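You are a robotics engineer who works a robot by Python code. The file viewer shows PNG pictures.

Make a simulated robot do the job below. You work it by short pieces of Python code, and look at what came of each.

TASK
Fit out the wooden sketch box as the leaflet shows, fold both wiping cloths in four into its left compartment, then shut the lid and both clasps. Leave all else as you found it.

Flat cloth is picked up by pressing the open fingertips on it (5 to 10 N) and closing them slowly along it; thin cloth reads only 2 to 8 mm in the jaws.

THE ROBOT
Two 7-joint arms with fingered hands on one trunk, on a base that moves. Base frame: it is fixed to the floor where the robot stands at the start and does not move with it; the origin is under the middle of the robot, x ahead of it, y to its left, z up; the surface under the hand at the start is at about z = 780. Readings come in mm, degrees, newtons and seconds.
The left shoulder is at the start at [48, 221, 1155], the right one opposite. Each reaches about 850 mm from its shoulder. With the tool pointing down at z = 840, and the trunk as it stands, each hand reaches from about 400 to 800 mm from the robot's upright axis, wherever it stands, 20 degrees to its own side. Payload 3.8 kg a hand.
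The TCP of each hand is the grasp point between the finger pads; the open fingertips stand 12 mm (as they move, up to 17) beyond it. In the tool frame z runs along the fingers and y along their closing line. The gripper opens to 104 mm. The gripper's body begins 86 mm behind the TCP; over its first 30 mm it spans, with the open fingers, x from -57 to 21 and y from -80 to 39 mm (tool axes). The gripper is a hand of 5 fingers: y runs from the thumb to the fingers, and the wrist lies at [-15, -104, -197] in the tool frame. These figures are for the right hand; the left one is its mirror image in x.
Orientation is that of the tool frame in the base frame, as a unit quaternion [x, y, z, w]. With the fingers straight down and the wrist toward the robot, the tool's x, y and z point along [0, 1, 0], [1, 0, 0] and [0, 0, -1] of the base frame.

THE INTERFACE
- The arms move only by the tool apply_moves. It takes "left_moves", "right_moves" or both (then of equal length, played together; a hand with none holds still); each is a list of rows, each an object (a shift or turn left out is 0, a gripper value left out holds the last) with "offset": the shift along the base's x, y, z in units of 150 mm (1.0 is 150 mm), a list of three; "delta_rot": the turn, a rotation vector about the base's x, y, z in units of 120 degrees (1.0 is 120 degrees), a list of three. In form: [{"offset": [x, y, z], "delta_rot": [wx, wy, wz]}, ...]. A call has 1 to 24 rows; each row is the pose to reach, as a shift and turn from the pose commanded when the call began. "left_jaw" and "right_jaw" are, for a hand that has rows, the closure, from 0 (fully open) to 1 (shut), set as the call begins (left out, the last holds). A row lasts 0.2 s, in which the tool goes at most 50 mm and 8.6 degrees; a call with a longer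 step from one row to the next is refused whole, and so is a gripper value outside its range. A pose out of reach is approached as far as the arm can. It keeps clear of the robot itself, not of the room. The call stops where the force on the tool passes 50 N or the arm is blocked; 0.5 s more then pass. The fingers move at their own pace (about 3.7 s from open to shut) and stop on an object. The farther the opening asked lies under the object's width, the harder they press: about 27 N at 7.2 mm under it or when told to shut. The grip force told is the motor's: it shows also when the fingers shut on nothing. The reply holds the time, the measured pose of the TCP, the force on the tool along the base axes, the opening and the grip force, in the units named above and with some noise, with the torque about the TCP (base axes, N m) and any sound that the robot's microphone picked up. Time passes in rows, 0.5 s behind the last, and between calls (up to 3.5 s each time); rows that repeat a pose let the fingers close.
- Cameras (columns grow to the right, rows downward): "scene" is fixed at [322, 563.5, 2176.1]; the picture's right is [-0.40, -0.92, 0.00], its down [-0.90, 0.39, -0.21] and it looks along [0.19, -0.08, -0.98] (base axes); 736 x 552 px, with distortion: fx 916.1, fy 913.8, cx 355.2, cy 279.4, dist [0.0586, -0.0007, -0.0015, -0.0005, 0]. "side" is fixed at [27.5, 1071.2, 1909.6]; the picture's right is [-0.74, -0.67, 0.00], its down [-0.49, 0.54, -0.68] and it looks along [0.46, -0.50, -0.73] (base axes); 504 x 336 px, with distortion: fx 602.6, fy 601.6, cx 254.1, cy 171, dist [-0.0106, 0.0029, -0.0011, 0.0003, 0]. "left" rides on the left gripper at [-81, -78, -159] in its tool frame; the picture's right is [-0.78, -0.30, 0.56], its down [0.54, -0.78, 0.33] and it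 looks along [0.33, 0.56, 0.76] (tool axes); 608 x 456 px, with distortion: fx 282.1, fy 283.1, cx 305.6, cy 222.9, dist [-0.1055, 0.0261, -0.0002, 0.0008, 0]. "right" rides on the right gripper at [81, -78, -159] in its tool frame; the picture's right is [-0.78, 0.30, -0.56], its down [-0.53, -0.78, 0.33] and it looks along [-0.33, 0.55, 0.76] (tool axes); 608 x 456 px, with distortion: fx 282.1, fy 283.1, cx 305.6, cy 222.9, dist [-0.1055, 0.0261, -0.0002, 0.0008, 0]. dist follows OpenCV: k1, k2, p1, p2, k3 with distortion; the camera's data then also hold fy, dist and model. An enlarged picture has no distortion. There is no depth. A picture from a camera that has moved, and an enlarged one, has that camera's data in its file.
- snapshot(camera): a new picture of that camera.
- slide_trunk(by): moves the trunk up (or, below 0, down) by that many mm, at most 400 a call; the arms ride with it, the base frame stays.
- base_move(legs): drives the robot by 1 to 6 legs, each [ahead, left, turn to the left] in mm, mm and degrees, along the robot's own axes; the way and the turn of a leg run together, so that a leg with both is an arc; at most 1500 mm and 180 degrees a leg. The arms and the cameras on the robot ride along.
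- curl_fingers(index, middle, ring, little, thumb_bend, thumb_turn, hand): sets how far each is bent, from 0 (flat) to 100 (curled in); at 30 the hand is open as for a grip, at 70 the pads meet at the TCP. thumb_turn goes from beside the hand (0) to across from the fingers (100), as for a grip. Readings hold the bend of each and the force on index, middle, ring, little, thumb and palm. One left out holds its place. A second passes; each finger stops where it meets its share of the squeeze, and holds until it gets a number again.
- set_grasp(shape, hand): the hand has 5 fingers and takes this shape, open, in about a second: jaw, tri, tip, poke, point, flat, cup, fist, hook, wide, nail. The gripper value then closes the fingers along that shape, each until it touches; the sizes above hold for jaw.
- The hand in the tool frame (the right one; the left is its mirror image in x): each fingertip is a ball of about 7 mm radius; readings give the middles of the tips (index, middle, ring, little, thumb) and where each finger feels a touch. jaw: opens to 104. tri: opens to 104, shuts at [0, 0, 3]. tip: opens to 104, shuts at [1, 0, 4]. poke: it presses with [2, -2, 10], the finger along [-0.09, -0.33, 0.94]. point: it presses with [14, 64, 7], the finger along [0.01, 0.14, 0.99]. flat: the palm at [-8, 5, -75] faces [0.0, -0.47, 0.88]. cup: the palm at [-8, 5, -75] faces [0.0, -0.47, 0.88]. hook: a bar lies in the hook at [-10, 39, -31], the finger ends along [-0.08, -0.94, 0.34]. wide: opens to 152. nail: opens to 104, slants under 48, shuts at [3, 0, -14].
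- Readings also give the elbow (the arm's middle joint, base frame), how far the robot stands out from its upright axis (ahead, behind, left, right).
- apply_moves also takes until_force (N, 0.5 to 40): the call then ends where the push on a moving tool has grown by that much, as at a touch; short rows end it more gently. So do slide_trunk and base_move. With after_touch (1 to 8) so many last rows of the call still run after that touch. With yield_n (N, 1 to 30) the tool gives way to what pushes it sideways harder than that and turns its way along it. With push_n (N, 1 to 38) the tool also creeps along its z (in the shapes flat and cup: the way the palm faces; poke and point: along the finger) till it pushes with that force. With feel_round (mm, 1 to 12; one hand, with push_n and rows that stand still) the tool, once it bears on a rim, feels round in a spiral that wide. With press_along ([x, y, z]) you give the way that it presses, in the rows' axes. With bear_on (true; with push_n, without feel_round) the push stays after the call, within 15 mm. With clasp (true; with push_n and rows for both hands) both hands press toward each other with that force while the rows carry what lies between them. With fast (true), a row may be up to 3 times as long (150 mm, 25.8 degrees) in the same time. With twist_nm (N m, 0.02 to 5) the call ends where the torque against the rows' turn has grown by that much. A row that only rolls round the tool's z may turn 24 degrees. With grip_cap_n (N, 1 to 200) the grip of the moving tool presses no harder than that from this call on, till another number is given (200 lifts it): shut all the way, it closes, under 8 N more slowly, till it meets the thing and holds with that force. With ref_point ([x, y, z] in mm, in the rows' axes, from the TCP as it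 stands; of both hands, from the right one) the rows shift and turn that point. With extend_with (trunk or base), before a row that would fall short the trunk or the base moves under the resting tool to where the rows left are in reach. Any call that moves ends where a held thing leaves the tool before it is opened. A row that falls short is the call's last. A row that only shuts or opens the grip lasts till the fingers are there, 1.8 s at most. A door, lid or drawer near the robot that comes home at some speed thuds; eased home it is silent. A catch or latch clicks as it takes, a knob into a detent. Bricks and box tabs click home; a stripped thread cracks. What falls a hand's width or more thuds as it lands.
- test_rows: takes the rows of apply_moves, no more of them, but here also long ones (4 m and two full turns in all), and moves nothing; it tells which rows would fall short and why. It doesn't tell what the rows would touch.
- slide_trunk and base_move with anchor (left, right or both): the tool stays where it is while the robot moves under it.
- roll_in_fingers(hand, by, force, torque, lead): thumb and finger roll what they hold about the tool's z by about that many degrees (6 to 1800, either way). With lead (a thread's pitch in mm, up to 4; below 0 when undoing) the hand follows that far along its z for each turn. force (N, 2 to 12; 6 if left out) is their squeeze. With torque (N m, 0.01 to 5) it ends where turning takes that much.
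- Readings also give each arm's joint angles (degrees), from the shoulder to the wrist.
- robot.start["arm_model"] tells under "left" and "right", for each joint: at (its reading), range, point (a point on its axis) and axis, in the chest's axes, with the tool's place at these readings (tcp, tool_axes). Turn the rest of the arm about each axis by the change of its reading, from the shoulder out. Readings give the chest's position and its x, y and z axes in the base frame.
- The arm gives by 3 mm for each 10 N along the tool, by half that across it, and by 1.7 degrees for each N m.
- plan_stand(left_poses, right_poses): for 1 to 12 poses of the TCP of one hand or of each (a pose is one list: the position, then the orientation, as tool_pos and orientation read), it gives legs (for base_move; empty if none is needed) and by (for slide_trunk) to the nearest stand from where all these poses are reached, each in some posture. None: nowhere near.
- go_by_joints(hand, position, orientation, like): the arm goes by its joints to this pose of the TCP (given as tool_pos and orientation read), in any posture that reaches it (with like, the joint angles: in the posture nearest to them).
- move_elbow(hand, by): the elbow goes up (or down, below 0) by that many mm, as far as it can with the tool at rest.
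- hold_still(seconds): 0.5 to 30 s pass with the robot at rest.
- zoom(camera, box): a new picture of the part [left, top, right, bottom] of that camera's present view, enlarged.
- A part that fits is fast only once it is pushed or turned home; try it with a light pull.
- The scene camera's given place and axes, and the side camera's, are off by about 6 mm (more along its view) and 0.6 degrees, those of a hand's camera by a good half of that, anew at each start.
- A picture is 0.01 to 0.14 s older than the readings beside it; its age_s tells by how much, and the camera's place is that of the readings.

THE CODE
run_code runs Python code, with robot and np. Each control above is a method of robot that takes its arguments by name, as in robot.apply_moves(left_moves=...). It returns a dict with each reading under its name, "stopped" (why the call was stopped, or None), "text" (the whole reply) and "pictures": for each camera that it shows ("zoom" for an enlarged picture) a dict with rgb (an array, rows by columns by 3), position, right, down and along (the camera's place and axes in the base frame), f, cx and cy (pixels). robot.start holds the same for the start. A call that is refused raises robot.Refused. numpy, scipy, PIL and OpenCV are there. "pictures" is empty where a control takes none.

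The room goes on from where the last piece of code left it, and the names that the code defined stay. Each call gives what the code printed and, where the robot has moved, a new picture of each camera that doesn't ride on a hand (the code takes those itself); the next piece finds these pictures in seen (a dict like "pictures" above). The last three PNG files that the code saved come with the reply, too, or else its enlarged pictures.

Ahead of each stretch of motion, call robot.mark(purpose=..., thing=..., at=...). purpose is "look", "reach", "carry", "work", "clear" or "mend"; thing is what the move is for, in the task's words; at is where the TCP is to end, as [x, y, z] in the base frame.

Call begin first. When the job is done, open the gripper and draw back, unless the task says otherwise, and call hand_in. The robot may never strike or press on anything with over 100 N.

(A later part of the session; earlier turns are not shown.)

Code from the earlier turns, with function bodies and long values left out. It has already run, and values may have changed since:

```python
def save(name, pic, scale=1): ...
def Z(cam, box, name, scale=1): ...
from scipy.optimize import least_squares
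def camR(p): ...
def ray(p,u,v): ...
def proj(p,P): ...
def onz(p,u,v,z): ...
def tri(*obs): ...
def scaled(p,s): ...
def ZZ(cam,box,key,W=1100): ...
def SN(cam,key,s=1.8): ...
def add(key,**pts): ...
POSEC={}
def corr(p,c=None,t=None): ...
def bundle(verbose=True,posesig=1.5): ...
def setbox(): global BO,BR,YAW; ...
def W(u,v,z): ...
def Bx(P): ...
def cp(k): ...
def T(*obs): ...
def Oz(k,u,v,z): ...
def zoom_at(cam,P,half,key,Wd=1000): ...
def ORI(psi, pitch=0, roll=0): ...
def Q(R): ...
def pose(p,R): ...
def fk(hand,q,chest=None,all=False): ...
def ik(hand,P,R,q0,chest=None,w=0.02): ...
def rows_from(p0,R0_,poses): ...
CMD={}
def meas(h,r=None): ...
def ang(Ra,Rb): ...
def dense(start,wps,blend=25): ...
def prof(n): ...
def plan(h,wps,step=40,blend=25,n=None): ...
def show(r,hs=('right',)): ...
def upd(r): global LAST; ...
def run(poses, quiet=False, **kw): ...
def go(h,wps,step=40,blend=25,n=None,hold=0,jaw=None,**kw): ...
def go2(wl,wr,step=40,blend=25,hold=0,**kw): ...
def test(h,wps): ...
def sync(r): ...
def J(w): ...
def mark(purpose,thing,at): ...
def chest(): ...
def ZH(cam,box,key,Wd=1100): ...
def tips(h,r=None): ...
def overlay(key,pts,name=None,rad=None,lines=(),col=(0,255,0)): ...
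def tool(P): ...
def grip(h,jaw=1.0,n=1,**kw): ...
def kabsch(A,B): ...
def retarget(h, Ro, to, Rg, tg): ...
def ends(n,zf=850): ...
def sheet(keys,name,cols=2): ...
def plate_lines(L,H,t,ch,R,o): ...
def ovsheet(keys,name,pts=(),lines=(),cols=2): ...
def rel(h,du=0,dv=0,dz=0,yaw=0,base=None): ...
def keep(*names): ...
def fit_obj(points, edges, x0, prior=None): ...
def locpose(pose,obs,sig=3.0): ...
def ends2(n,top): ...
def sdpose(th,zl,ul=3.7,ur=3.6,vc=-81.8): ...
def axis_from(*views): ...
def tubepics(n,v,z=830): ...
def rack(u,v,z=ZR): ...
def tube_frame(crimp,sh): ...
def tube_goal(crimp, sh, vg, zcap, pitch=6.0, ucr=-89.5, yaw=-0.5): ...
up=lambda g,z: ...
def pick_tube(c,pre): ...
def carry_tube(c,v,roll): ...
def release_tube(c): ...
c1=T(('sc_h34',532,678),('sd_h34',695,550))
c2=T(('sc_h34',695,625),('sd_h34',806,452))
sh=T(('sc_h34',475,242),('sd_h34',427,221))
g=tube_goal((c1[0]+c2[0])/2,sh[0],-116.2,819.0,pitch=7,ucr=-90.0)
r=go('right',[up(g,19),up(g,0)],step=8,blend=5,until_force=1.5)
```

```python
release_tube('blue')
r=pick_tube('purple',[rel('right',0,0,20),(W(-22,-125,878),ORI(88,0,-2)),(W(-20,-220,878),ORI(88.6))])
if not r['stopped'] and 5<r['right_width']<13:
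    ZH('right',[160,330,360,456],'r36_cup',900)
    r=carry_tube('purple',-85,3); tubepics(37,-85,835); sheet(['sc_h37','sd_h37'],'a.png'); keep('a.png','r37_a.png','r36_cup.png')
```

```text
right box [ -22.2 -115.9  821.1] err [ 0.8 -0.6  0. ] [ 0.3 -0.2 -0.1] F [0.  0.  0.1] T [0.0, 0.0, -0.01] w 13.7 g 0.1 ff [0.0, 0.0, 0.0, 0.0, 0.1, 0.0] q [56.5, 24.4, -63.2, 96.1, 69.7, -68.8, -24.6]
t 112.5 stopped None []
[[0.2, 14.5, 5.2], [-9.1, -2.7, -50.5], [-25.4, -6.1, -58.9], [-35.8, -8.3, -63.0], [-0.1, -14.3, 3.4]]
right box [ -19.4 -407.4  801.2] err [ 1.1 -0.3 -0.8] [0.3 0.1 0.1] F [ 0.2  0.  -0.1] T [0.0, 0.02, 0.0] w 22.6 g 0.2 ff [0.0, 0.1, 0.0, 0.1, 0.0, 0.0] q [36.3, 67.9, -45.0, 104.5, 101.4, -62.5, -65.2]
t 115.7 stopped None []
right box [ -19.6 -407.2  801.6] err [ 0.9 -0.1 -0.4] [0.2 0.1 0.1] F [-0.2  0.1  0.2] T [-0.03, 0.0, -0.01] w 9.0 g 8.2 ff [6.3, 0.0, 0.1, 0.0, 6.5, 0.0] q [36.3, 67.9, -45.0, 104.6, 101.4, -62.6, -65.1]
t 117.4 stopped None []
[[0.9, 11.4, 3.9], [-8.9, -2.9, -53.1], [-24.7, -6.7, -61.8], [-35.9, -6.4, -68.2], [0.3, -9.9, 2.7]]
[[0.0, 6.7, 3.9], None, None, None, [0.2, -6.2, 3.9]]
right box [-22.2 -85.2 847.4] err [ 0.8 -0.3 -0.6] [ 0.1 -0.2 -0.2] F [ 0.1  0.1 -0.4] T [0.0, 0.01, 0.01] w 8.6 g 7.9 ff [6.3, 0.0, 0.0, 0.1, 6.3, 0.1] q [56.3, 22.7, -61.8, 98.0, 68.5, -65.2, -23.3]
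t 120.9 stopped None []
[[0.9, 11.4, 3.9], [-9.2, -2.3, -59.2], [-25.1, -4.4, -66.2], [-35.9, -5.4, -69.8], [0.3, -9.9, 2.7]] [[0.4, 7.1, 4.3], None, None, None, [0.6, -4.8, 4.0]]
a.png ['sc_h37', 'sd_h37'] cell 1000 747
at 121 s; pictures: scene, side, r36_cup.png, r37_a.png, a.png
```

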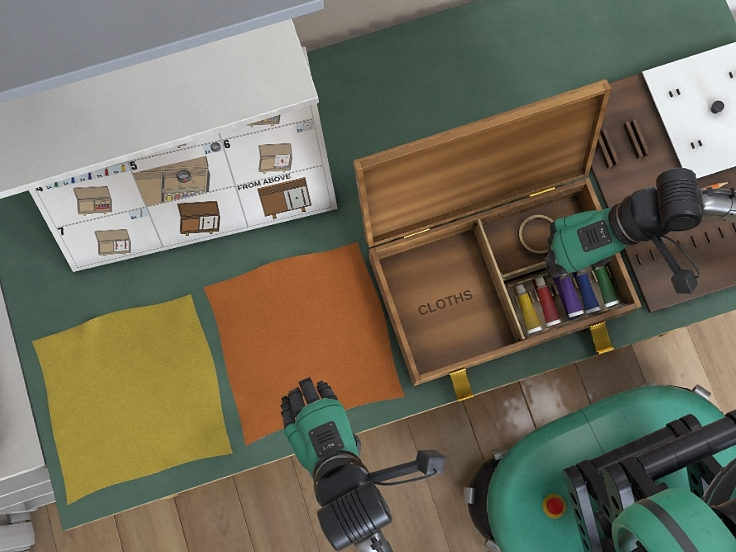

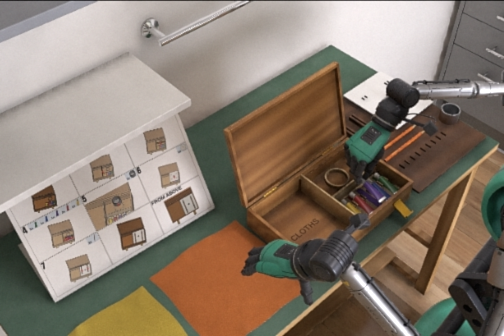

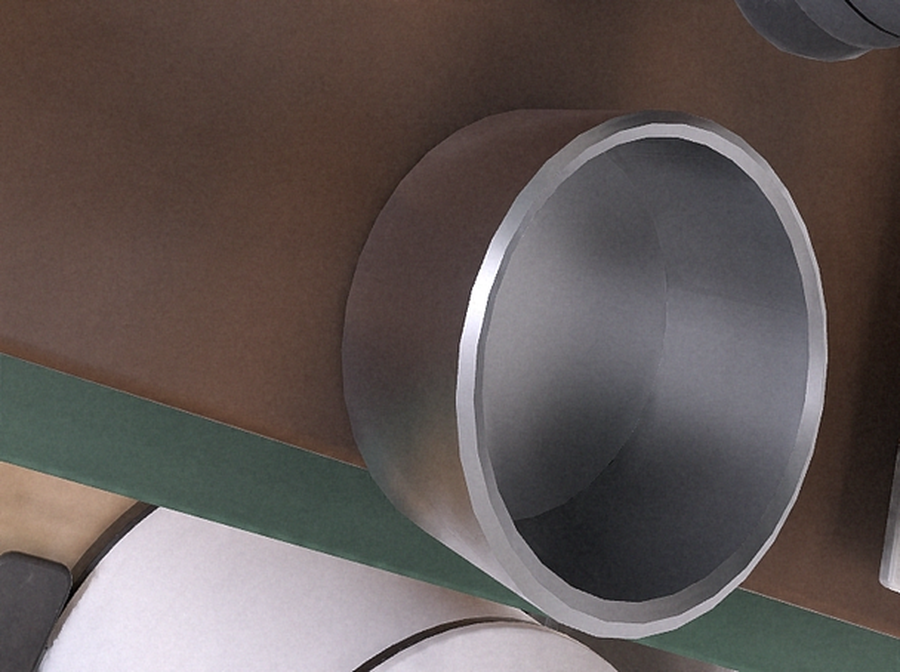

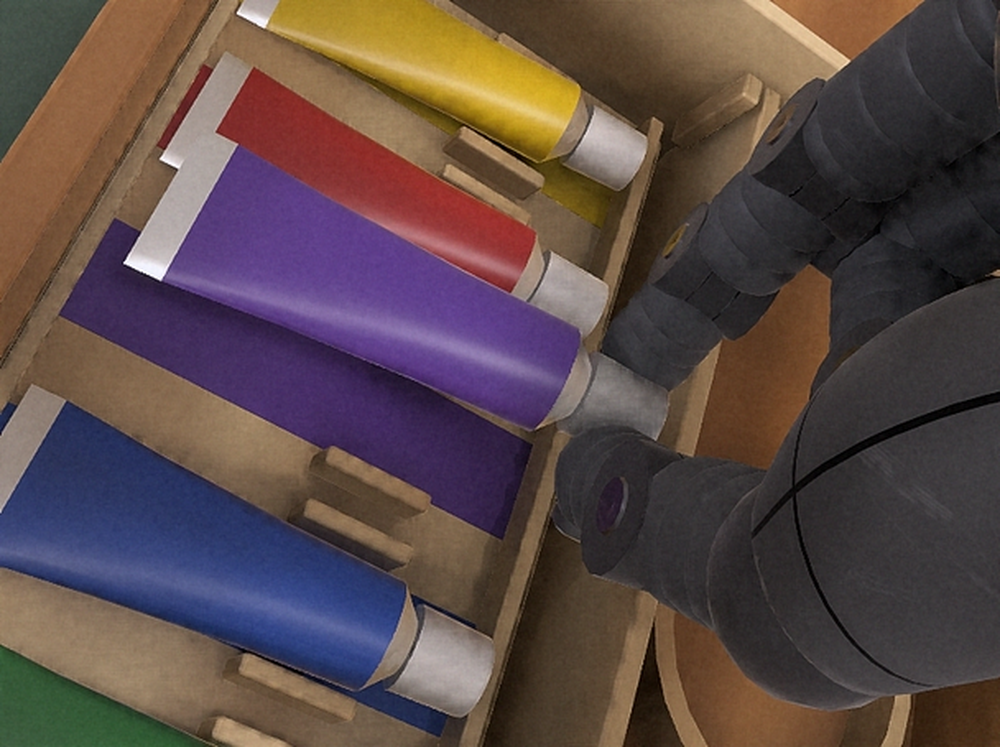

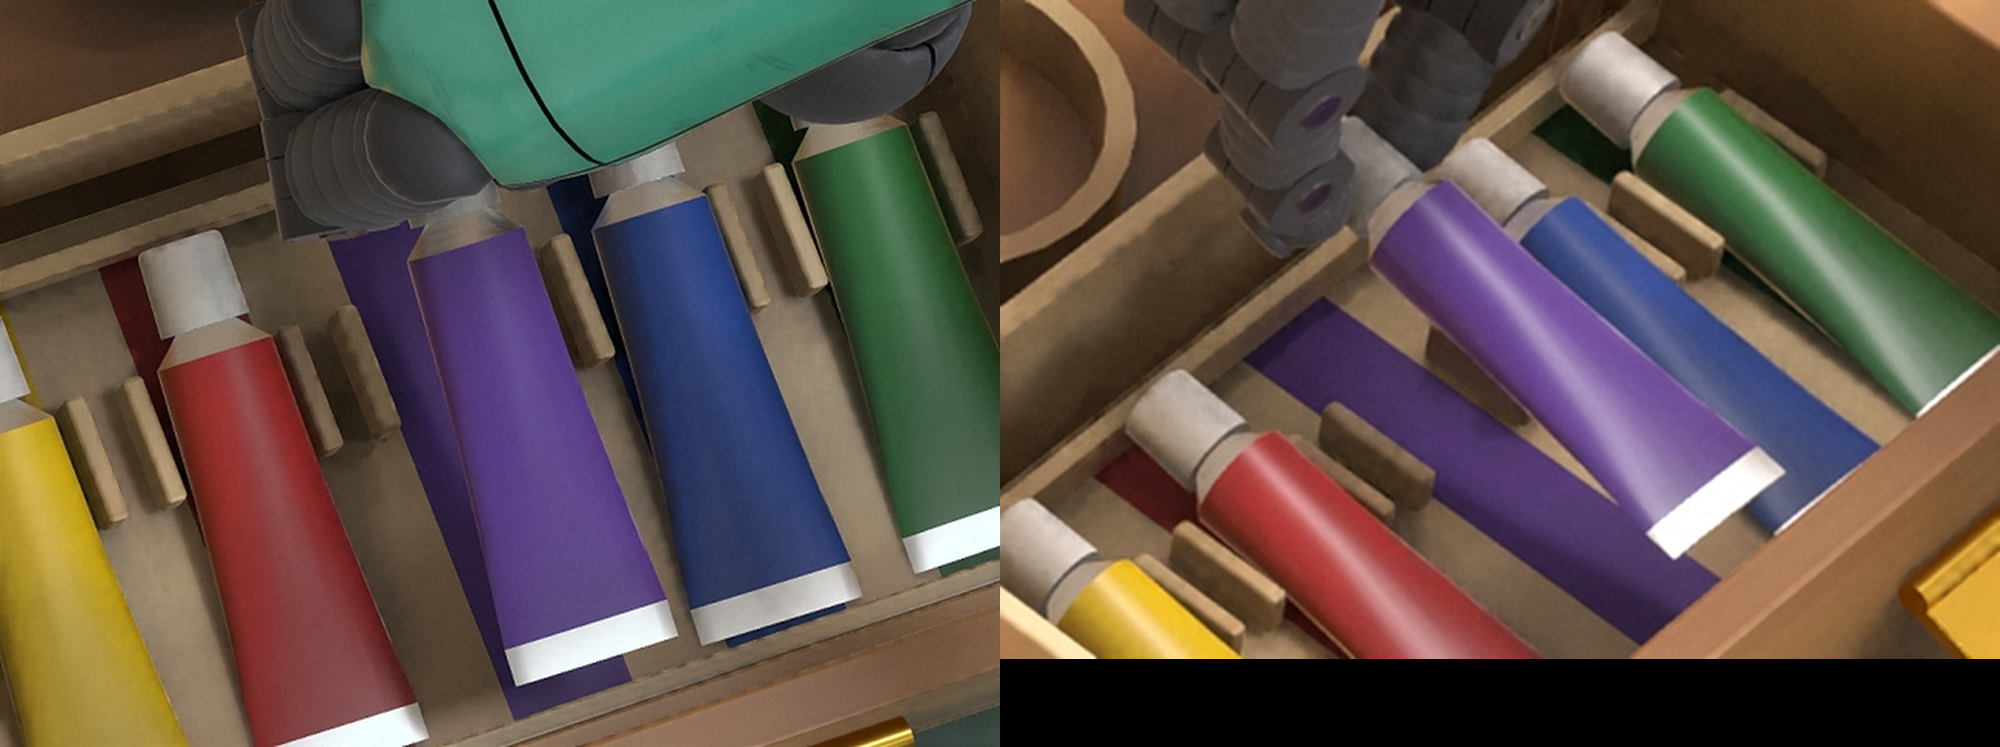

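```python
c1=T(('sc_h37',517,686),('sd_h37',674,559));c2=T(('sc_h37',678,636),('sd_h37',786,471))
sh=T(('sc_h37',467,245),('sd_h37',411,222)); print(c1,c2,sh)
print('red sh',T(('sc_h37',217,354),('sd_h37',239,473)),'blue sh',T(('sc_h37',651,211),('sd_h37',551,224)),'green sh',T(('sc_h37',851,142),('sd_h37',673,128)))
g=tube_goal((c1[0]+c2[0])/2,sh[0],-85.2,819.0,pitch=7,ucr=-90.0); print(Bx(g[0]))
r=go('right',[up(g,19),up(g,0)],step=8,blend=5,until_force=1.5); print(r['right_fingertips'],r.get('right_touch'))
tubepics(38,-85,815); sheet(['r38_a','sc_h38'],'a.png'); keep('a.png')
```

```text
(array([-88.5, -71.6, 832.5]), [0.0, 0.0]) (array([-89.2, -94.2, 832.7]), [0.1, 0.1]) (array([-31.9, -84.1, 843.5]), [0.1, 0.1])
red sh (array([-31.2, -54.7, 814.8]), [0.1, 0.1]) blue sh (array([ -32.9, -116.8,  819.2]), [0.6, 0.6]) green sh (array([ -31.7, -147. ,  814.9]), [0.0, 0.0])
yaw -1.3 pitch 10.9 cap centre [-21.8 -84.3 845.5] -> [-22.3 -85.2 819. ]
[-23.3 -85.9 821.6]
right box [-22.4 -85.9 821.2] err [ 0.8 -0.1 -0.4] [ 0.1  0.2 -0. ] F [ 0.1  0.  -0.3] T [0.01, 0.0, 0.01] w 10.1 g 8.0 ff [6.6, 0.0, 0.1, 0.0, 6.8, 0.1] q [54.8, 21.1, -61.8, 92.3, 72.4, -65.0, -27.9]
t 122.8 stopped None []
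[[1.5, 11.1, 2.5], [-9.2, -2.3, -59.2], [-25.1, -4.4, -66.2], [-35.9, -5.4, -69.8], [0.3, -9.9, 2.7]] [[0.8, 5.7, 3.6], None, None, None, [1.3, -4.7, 3.3]]
a.png ['r38_a', 'sc_h38'] cell 1000 747
at 123 s; pictures: scene, side, a.png
```

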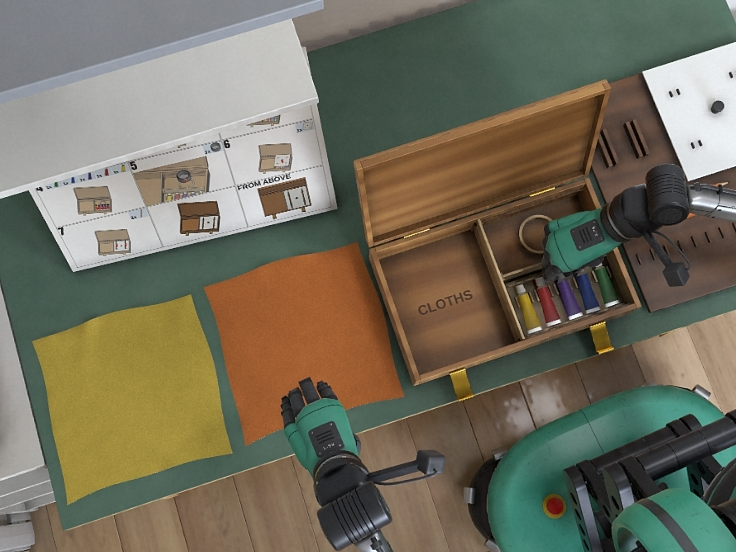

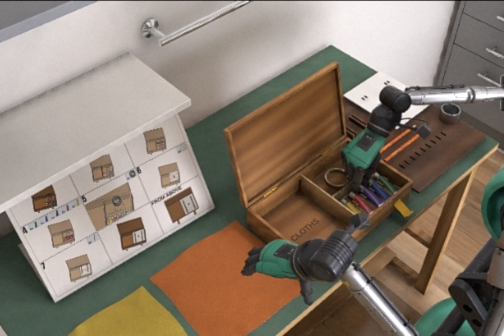

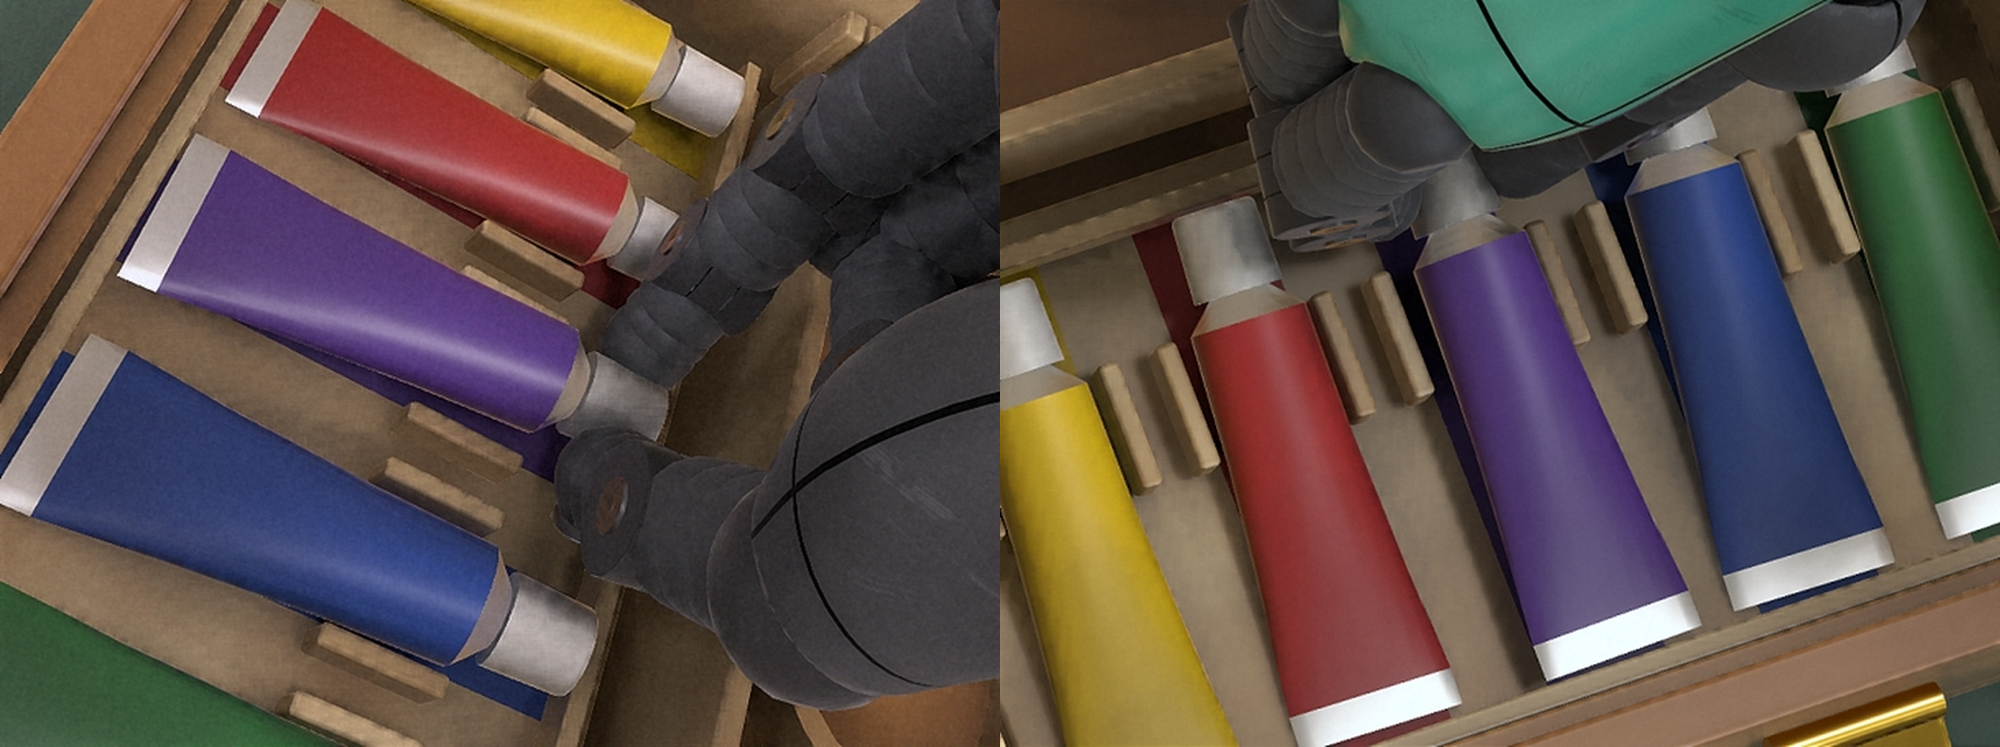

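```python
release_tube('purple')
def fit_circle(obs,x0,fixz=None,fixr=None):
    def res(x):
        z=fixz if fixz is not None else x[2]; R=fixr if fixr is not None else x[3]
        r=[np.linalg.norm(Oz(k,*uv,z)[:2]-x[:2])-R for k,uvs in obs for uv in uvs]
        return np.r_[r,(x[2]-x0[2])*1e-3,(x[3]-x0[3])*1e-3]
    s=least_squares(res,np.array(x0,float)); print('circle',s.x,s.fun.round(1)); return s.x
POSEC['r36']=BR@np.array([0,-0.4,0.3])
cupc=fit_circle([('r36_cup',[(456,400),(826,340),(660,111),(615,638),(500,225),(760,565),(500,570),(790,195)]),('sd_tray',[(847,263),(981,278),(905,225),(925,313)]),('r1_a',[(1010,698),(995,888),(923,800)])],[-10,-481,825,26])
ringo=fit_circle([('sc_rack2',[(312,150),(611,150),(461,6),(461,295),(355,48),(567,252)])],[52,-85,799.5,32],fixz=799.5)
ringi=fit_circle([('sc_rack2',[(333,150),(591,150),(461,26),(461,275)])],[52,-85,799.5,27],fixz=799.5)
r=go('right',[rel('right',0,0,20),(W(-20,-110,885),ORI(88,-2,0))],step=25,blend=10)
zoom_at('scene',W(-45,-85,812),62,'sc_rack3',1100);zoom_at('side',W(-45,-85,812),38,'sd_rack3',1100)
```

```text
right box [-22.6 -85.8 821.6] err [ 0.7 -0.  -0. ] [ 0.1  0.2 -0. ] F [ 0.1  0.  -0.1] T [0.01, 0.01, 0.01] w 14.8 g 0.1 ff [0.1, 0.0, 0.0, 0.0, 0.0, 0.0] q [54.9, 21.1, -61.8, 92.3, 72.4, -65.0, -27.9]
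t 123.9 stopped None []
[[0.3, 13.3, 3.4], [-7.3, -3.3, -53.8], [-24.9, -6.7, -60.1], [-36.7, -5.9, -68.4], [-0.6, -15.3, 2.7]]
circle [  -9.5 -480.7  826.3   26.1] [-0.1 -0.2  0.  -0.4  0.   0.1  0.   0.1 -0.   0.   0.6  0.6 -0.3 -0.1 -0.3  0.   0. ]
circle [ 51.8 -84.8 799.5  30.8] [ 0.1  0.2  0.2  0.3 -0.3 -0.5  0.  -0. ]
circle [ 51.6 -84.9 799.5  26.7] [-0. -0.  0.  0.  0. -0.]
right box [ -18.9 -110.2  884.9] err [ 1.  -0.3 -0.1] [ 0.2 -0.1 -0.1] F [ 0.2  0.2 -0.5] T [-0.01, 0.02, 0.0] w 16.4 g 0.0 ff [0.0, 0.1, 0.0, 0.0, 0.0, 0.0] q [60.4, 26.1, -60.7, 103.1, 70.1, -70.4, -20.4]
t 125.2 stopped None []
at 125 s; pictures: scene, side, sc_rack3.png, sd_rack3.png
```

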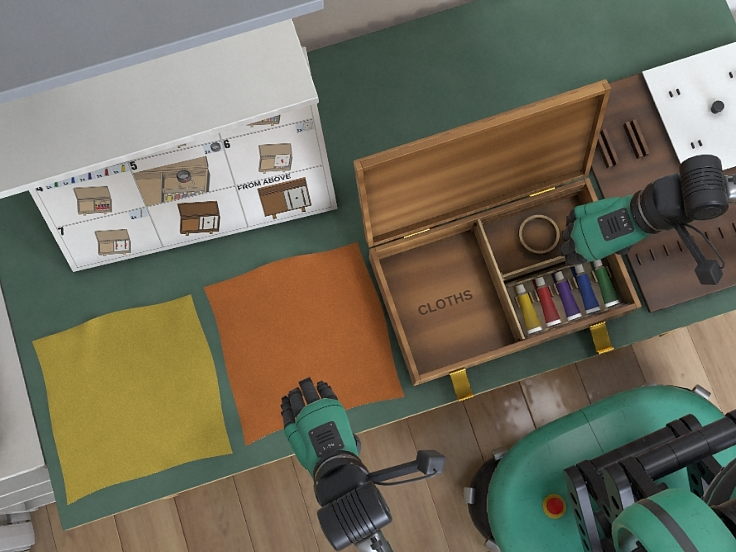

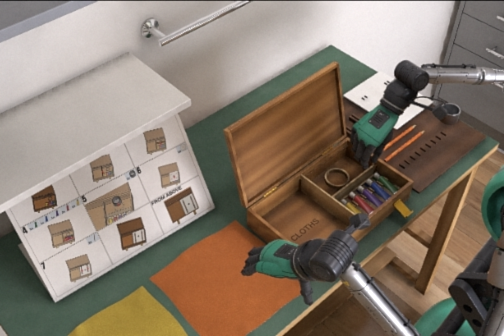

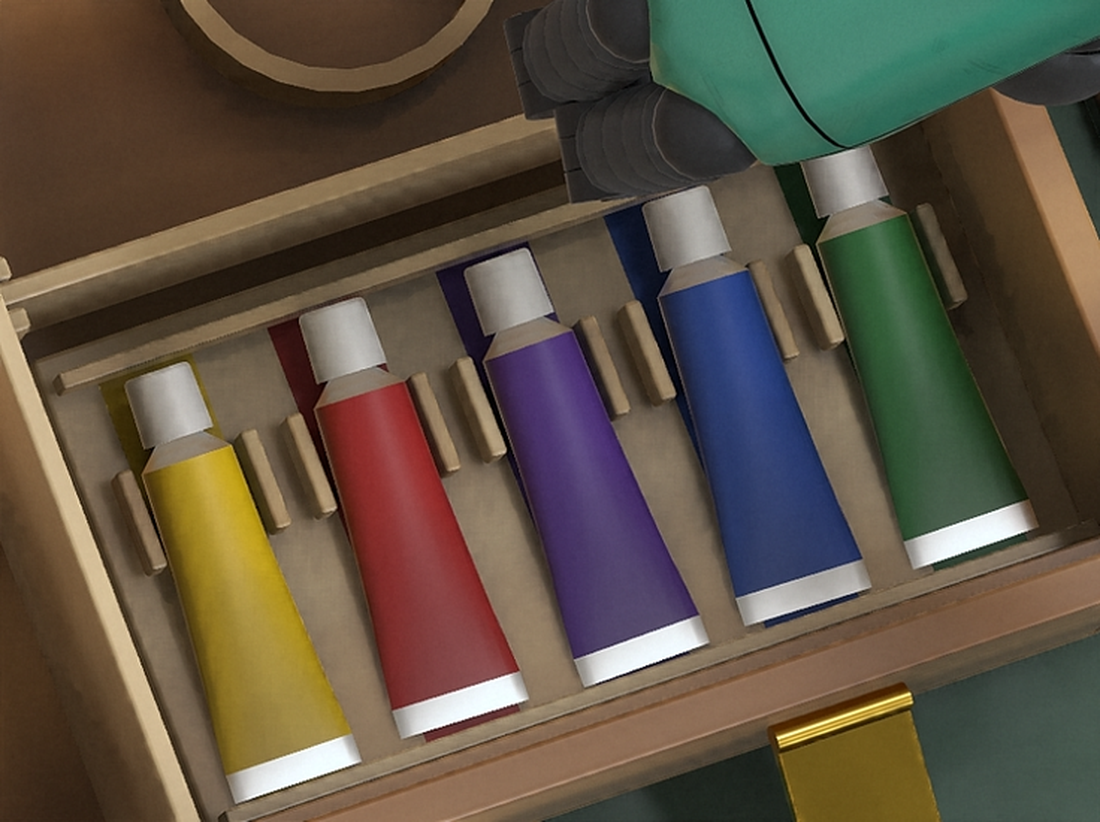

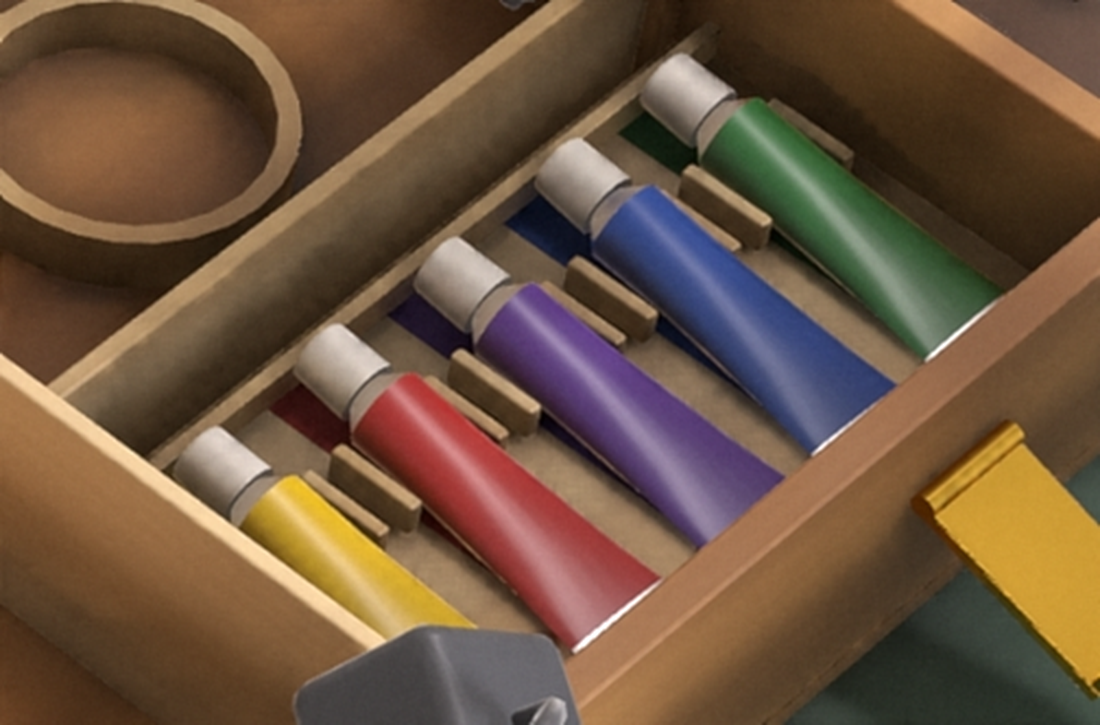

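```python
Rc_=ORI(90,-8,0)
mark('reach','cup',W(-9.5,-480.2,818))
r=robot.set_grasp(shape='tri',hand='right'); upd(r)
wp=[(W(-15,-440,885),Rc_),(W(-10,-480,862),Rc_),(W(-10,-480.2,818),Rc_)]
test('right',wp)
```

```text
every row is in reach
right fingertips at the last pose, as now bent (base frame): [[458.0, -161.0, 813.0], [476.0, -164.0, 815.0], [477.0, -227.0, 877.0], [487.0, -228.0, 885.0], [456.0, -277.0, 816.0]]
at 126 s; pictures: scene, side
```

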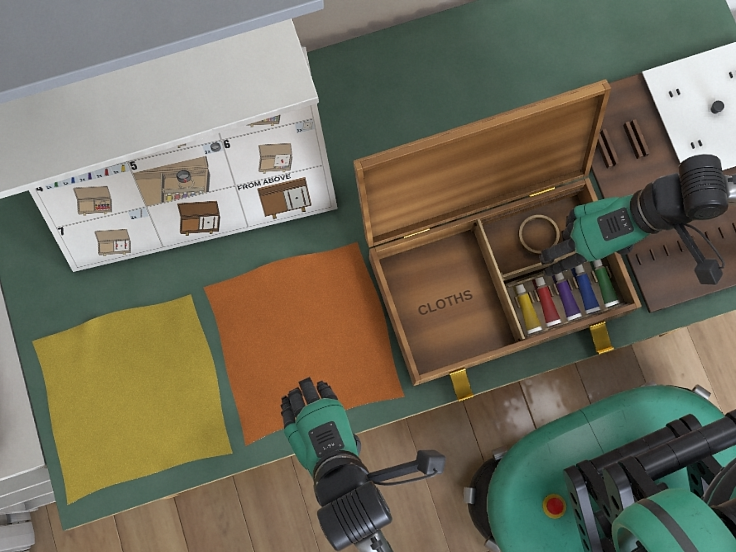

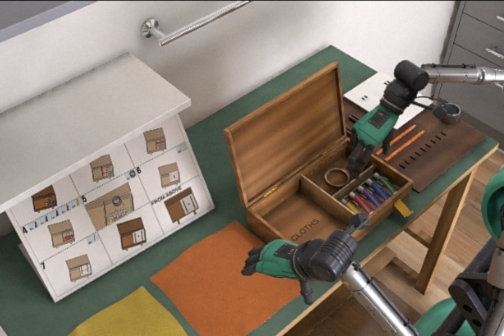

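```python
r=go('right',wp,step=38,blend=14,jaw=J(70)); print(r['right_fingertips'])
ZH('right',[210,190,390,340],'r39_a',900)
overlay('r39_a',[W(-9.5,-480.7,826.3)],lines=[(W(-9.5+26.1*np.cos(a),-480.7+26.1*np.sin(a),826.3),W(-9.5+26.1*np.cos(a+.2),-480.7+26.1*np.sin(a+.2),826.3)) for a in np.arange(0,6.3,.2)])
zoom_at('side',W(-10,-480,830),28,'sd_h39',900)
```

```text
right box [  -9.2 -480.5  817.9] err [ 0.8 -0.3 -0.1] [0.2 0.2 0.2] F [-0.1  0.   0. ] T [0.0, -0.01, -0.01] w 68.6 g 0.0 ff [0.0, 0.1, 0.1, 0.0, 0.0, 0.1] q [31.4, 79.8, -41.4, 103.6, 113.0, -57.5, -82.3]
t 129.2 stopped None []
[[9.4, 40.8, 4.4], [-8.3, 41.9, 3.6], [-25.3, -7.3, -54.8], [-36.1, -8.1, -62.4], [-0.8, -43.6, 3.3]]
at 129 s; pictures: scene, side, r39_a.png, sd_h39.png
```

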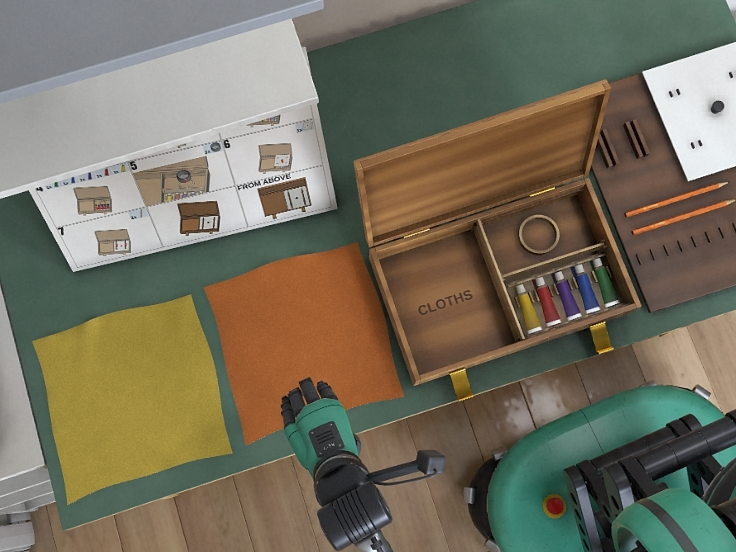

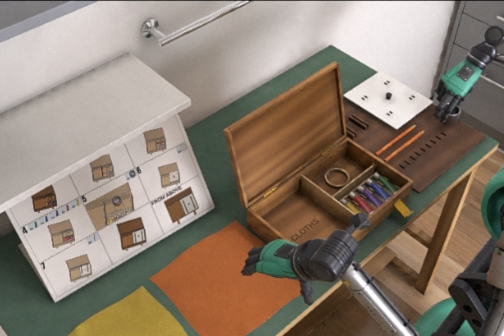

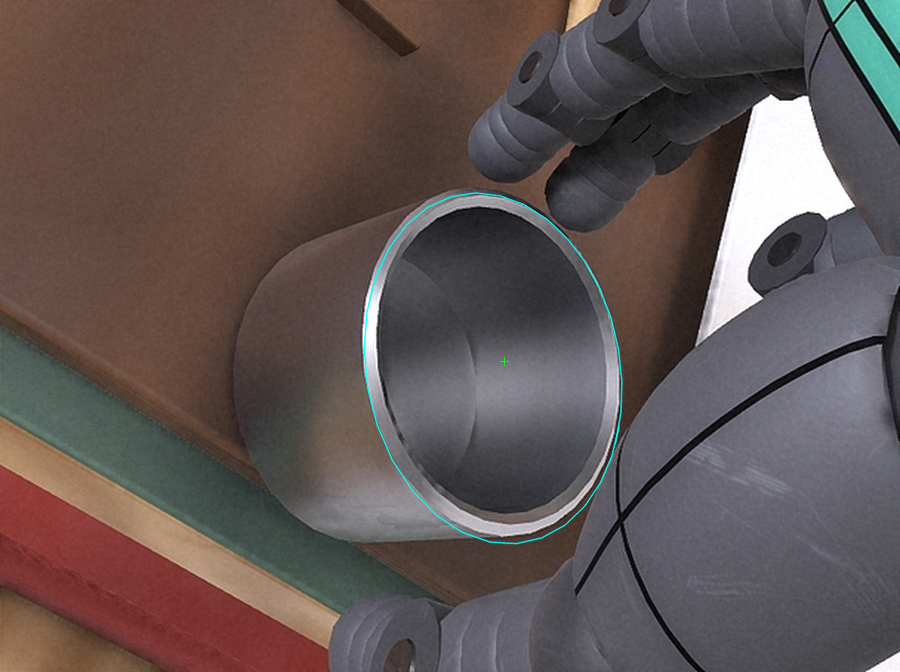

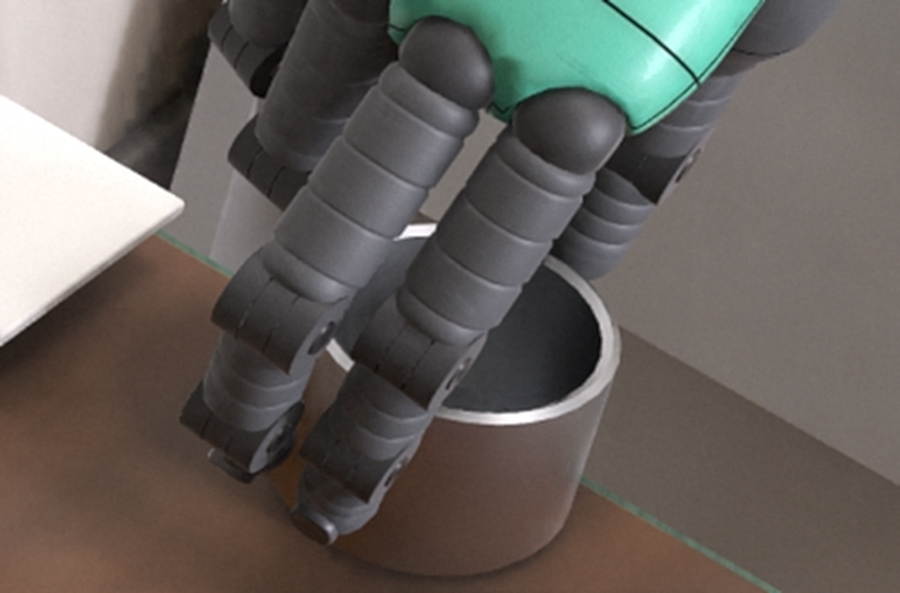

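```python
r=grip('right',1.0,n=2,grip_cap_n=11); print(r.get('right_touch'))
mark('carry','cup',W(51.6,-84.5,816))
wp=[(W(-10,-480.2,860),Rc_),(W(-5,-440,893),Rc_),(W(30,-130,893),Rc_),(W(51,-84.3,880),Rc_),(W(51,-84.3,836),Rc_)]
if r['right_width']>40:
    r=go('right',wp,step=36,blend=14,hold=1); print(r['right_fingertips'],r.get('right_touch'))
    ZH('right',[210,190,390,340],'r40_a',1100)
    zoom_at('side',W(52,-85,825),28,'sd_h40',1100)
    zoom_at('scene',W(52,-85,825),42,'sc_h40',1100)
```

```text
right box [  -9.3 -480.1  817.6] err [ 0.7  0.1 -0.4] [0.2 0.2 0.2] F [0.1 0.1 0.1] T [-0.01, 0.0, -0.01] w 43.7 g 10.5 ff [5.4, 4.8, 0.0, 0.0, 10.0, 0.0] q [31.4, 79.8, -41.4, 103.7, 112.9, -57.4, -82.2]
t 131.2 stopped None []
[[8.6, 30.1, 3.9], [-9.2, 27.5, 4.1], [-24.4, -7.2, -61.5], [-36.8, -7.1, -67.8], [-0.3, -29.2, 3.4]]
[[9.5, 25.6, 3.8], [-7.0, 23.7, 4.1], None, None, [0.0, -25.4, 2.6]]
right box [ 52.  -83.9 835.9] err [ 1.1  0.3 -0.1] [0.1 0.1 0.1] F [ 0.2  0.1 -0.6] T [0.0, 0.01, 0.01] w 43.3 g 10.9 ff [5.3, 4.6, 0.1, 0.1, 10.2, 0.0] q [61.6, 17.3, -62.8, 83.6, 67.7, -63.3, -35.3]
t 134.9 stopped None []
[[8.6, 30.1, 3.9], [-9.2, 27.5, 4.1], [-24.8, -4.6, -66.0], [-37.7, -5.3, -70.9], [-0.3, -29.2, 3.4]] [[8.4, 25.9, 4.2], [-7.0, 24.5, 3.9], None, None, [0.2, -24.8, 2.5]]
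at 135 s; pictures: scene, side, r40_a.png, sd_h40.png, sc_h40.png
```

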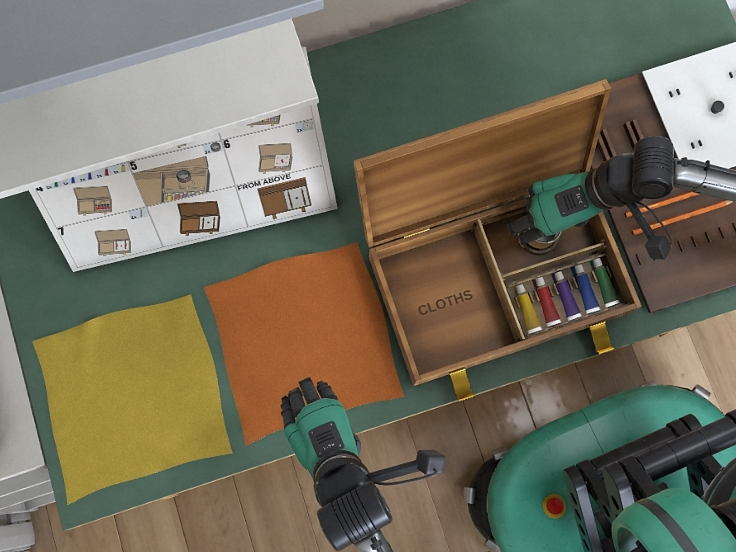

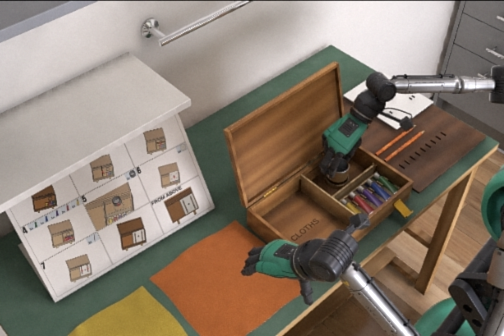

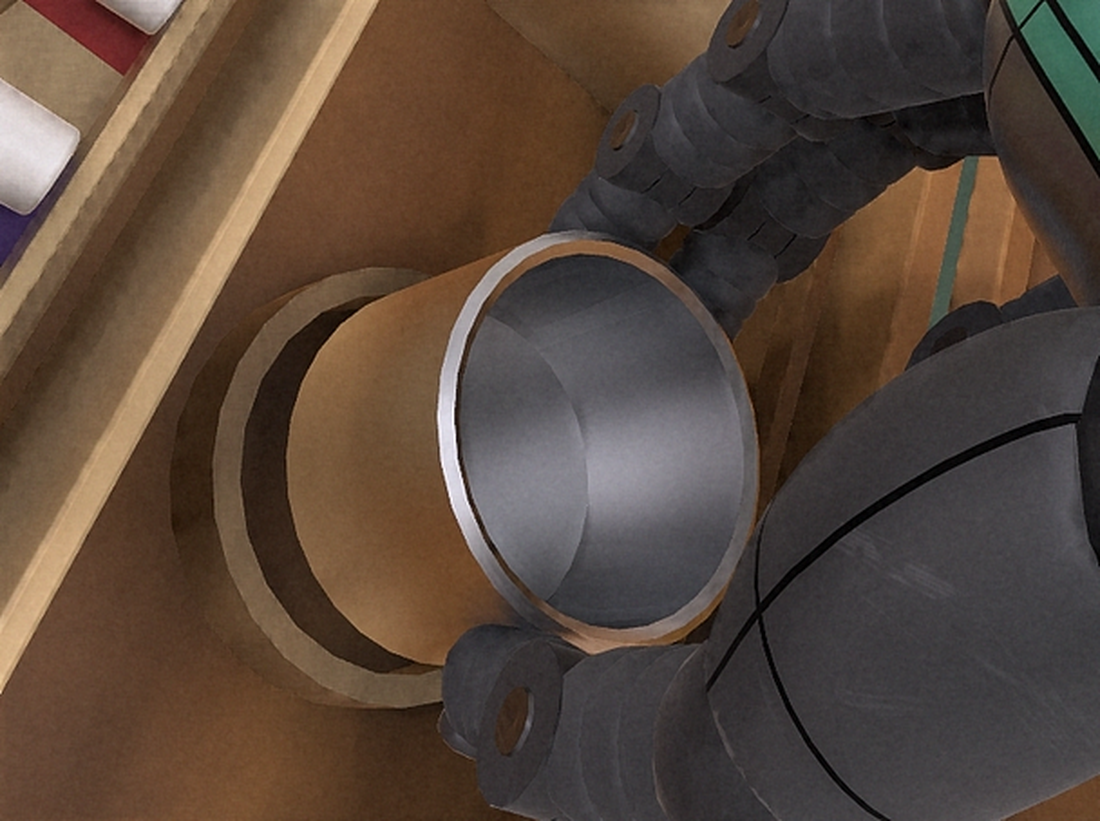

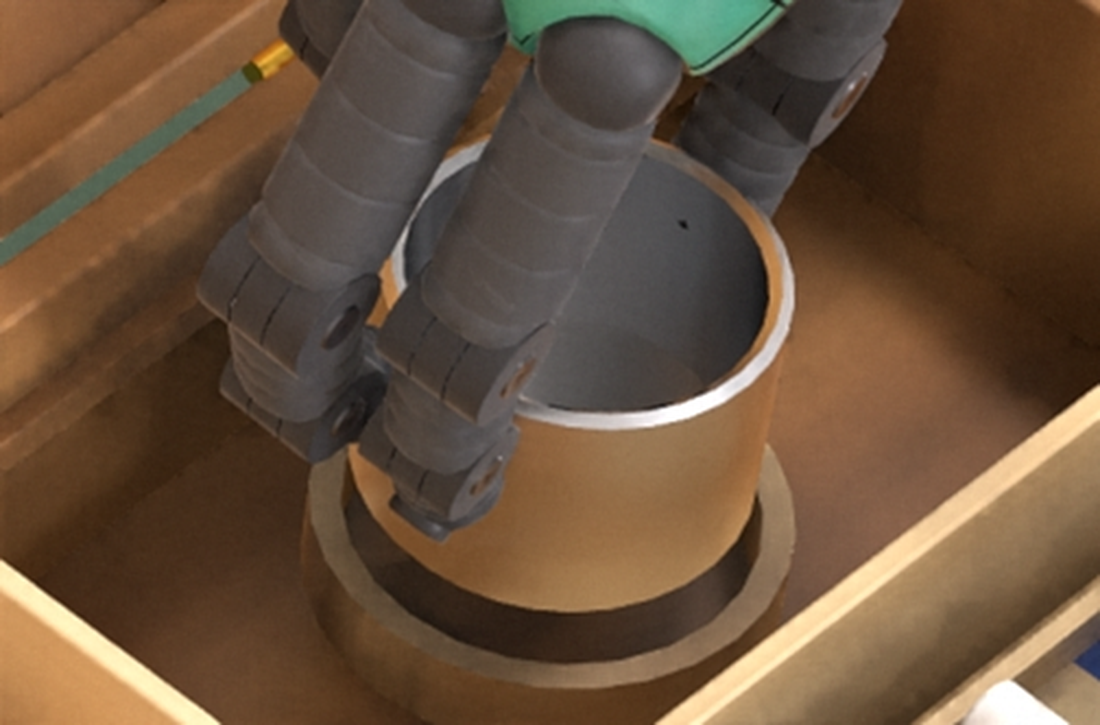

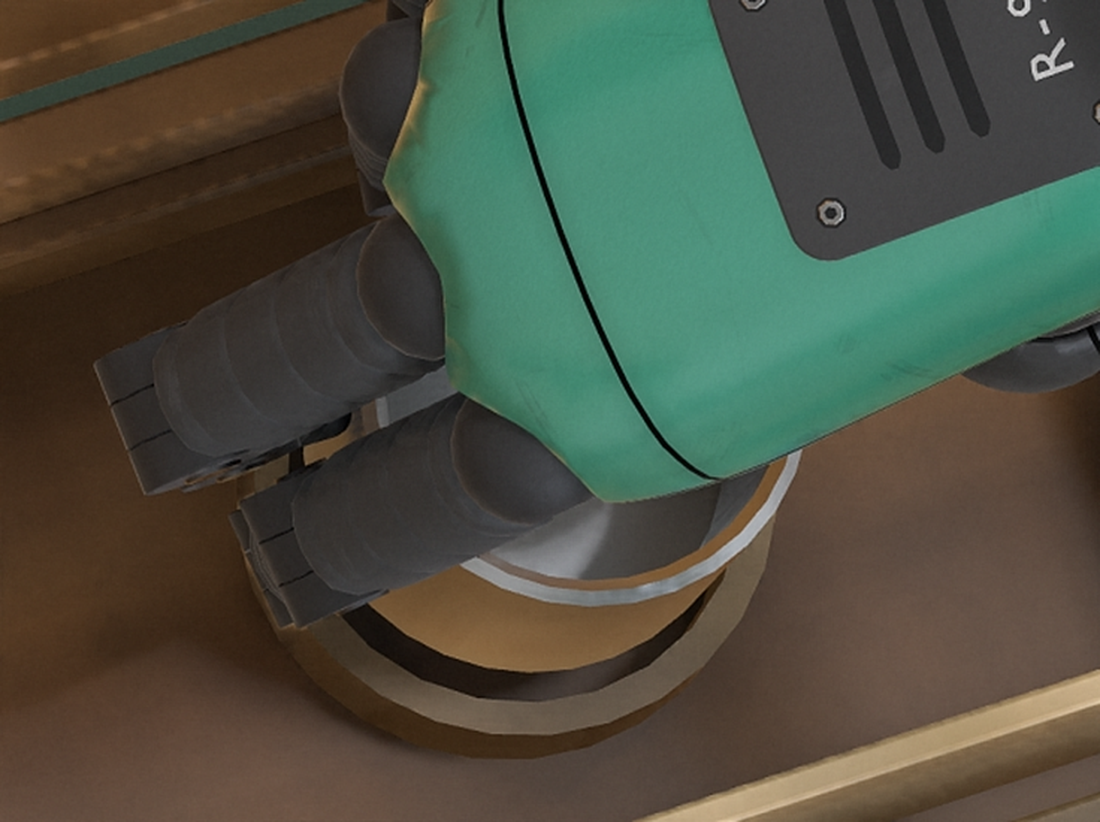

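```python
def locring(pose,k,inner,outer):
    def res(t):
        POSEC[pose]=t
        return np.r_[[np.linalg.norm(Oz(k,*uv,799.5)[:2]-[51.7,-84.85])-26.7 for uv in inner],[np.linalg.norm(Oz(k,*uv,799.5)[:2]-[51.7,-84.85])-30.8 for uv in outer],(t-BR@np.array([-0.5,-1,0.5]))*0.15]
    s=least_squares(res,np.zeros(3)); POSEC[pose]=s.x; print(BR.T@s.x,s.fun.round(1))
locring('r40','r40_a',[(241,470),(290,340),(262,592),(330,655),(375,672)],[(213,470),(370,267),(385,708)])
print('ring side');fit_circle([('sd_h40',[(344,500),(440,622),(570,661),(700,630),(761,535)])],[52,-85,799.5,27],fixz=799.5)
print('ring scene');fit_circle([('sc_h40',[(345,615),(400,665),(470,694),(540,700),(640,672),(722,585)])],[52,-85,799.5,27],fixz=799.5)
print('base');cb=fit_circle([('r40_a',[(287,470),(325,345),(310,580),(380,650)]),('sd_h40',[(352,475),(430,572),(570,612),(680,589),(748,520)]),('sc_h40',[(385,612),(470,662),(540,672),(640,648),(705,592)])],[52,-85,808,26])
print('top');ct=fit_circle([('r40_a',[(437,420),(475,285),(575,231),(700,285),(760,460),(480,560)]),('sd_h40',[(794,295),(620,430),(750,390),(700,160)]),('sc_h40',[(470,570),(600,605),(720,575),(795,480)])],[52,-85,844,26])
```

```text
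[ 0.9 -0.3 -1.4] [-0.3 -0.1  0.9 -0.1 -0.2 -0.3  0.4  0.1  0.2  0.1 -0.3]
ring side
circle [ 51.8 -86.3 799.5  26.7] [ 0.3 -0.6  0.2  0.4 -0.3  0.  -0. ]
ring scene
circle [ 51.4 -85.4 799.5  26.7] [-0.1  0.1 -0.  -0.1  0.1 -0.   0.  -0. ]
base
circle [ 52.1 -84.8 808.7  25.8] [-0.5 -0.3  0.2 -0.2  0.1  0.1  0.2  0.3  0.1 -0.4 -0.   0.   0.3  0.2  0.  -0. ]
top
circle [ 51.3 -84.3 843.8  26.4] [ 0.4  0.1 -0.8  0.7  0.1 -0.4 -0.1  0.1  0.8 -0.2 -0.6 -0.5  0.4 -0.  -0.   0. ]
at 135 s; pictures: none, as the robot has not moved
```

```python
b=CMD['right']
r=run({'right':[rel('right',-0.4,-0.4,-z,base=b) for z in (2,5,7.5,9,10.5,12,14.5,17.5,20,22,24,26)]},until_force=3); print(r['right_fingertips'])
ZH('right',[210,190,390,340],'r41_a',800)
zoom_at('side',W(52,-85,815),28,'sd_h41',800); sheet(['r41_a','sd_h41'],'a.png'); keep('a.png')
```

```text
right box [ 51.6 -84.3 816.4] err [0. 0. 0.] [0. 0. 0.] F [-0.1  0.   1.1] T [0.03, -0.01, 0.01] w 43.3 g 11.0 ff [5.6, 4.4, 0.1, 0.0, 10.3, 0.1] q [60.0, 16.9, -63.3, 82.0, 67.1, -61.4, -36.9]
t 137.8 stopped stopped in row 12 (right hand): the force on the tool changed by as much as was asked; the commanded pose now lies on the row's line, as far along as the tool got []
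[[8.6, 30.1, 3.9], [-9.2, 27.5, 4.1], [-24.8, -4.6, -66.0], [-37.7, -5.3, -70.9], [1.2, -30.0, 3.1]]
a.png ['r41_a', 'sd_h41'] cell 800 597
at 138 s; pictures: scene, side, a.png
```

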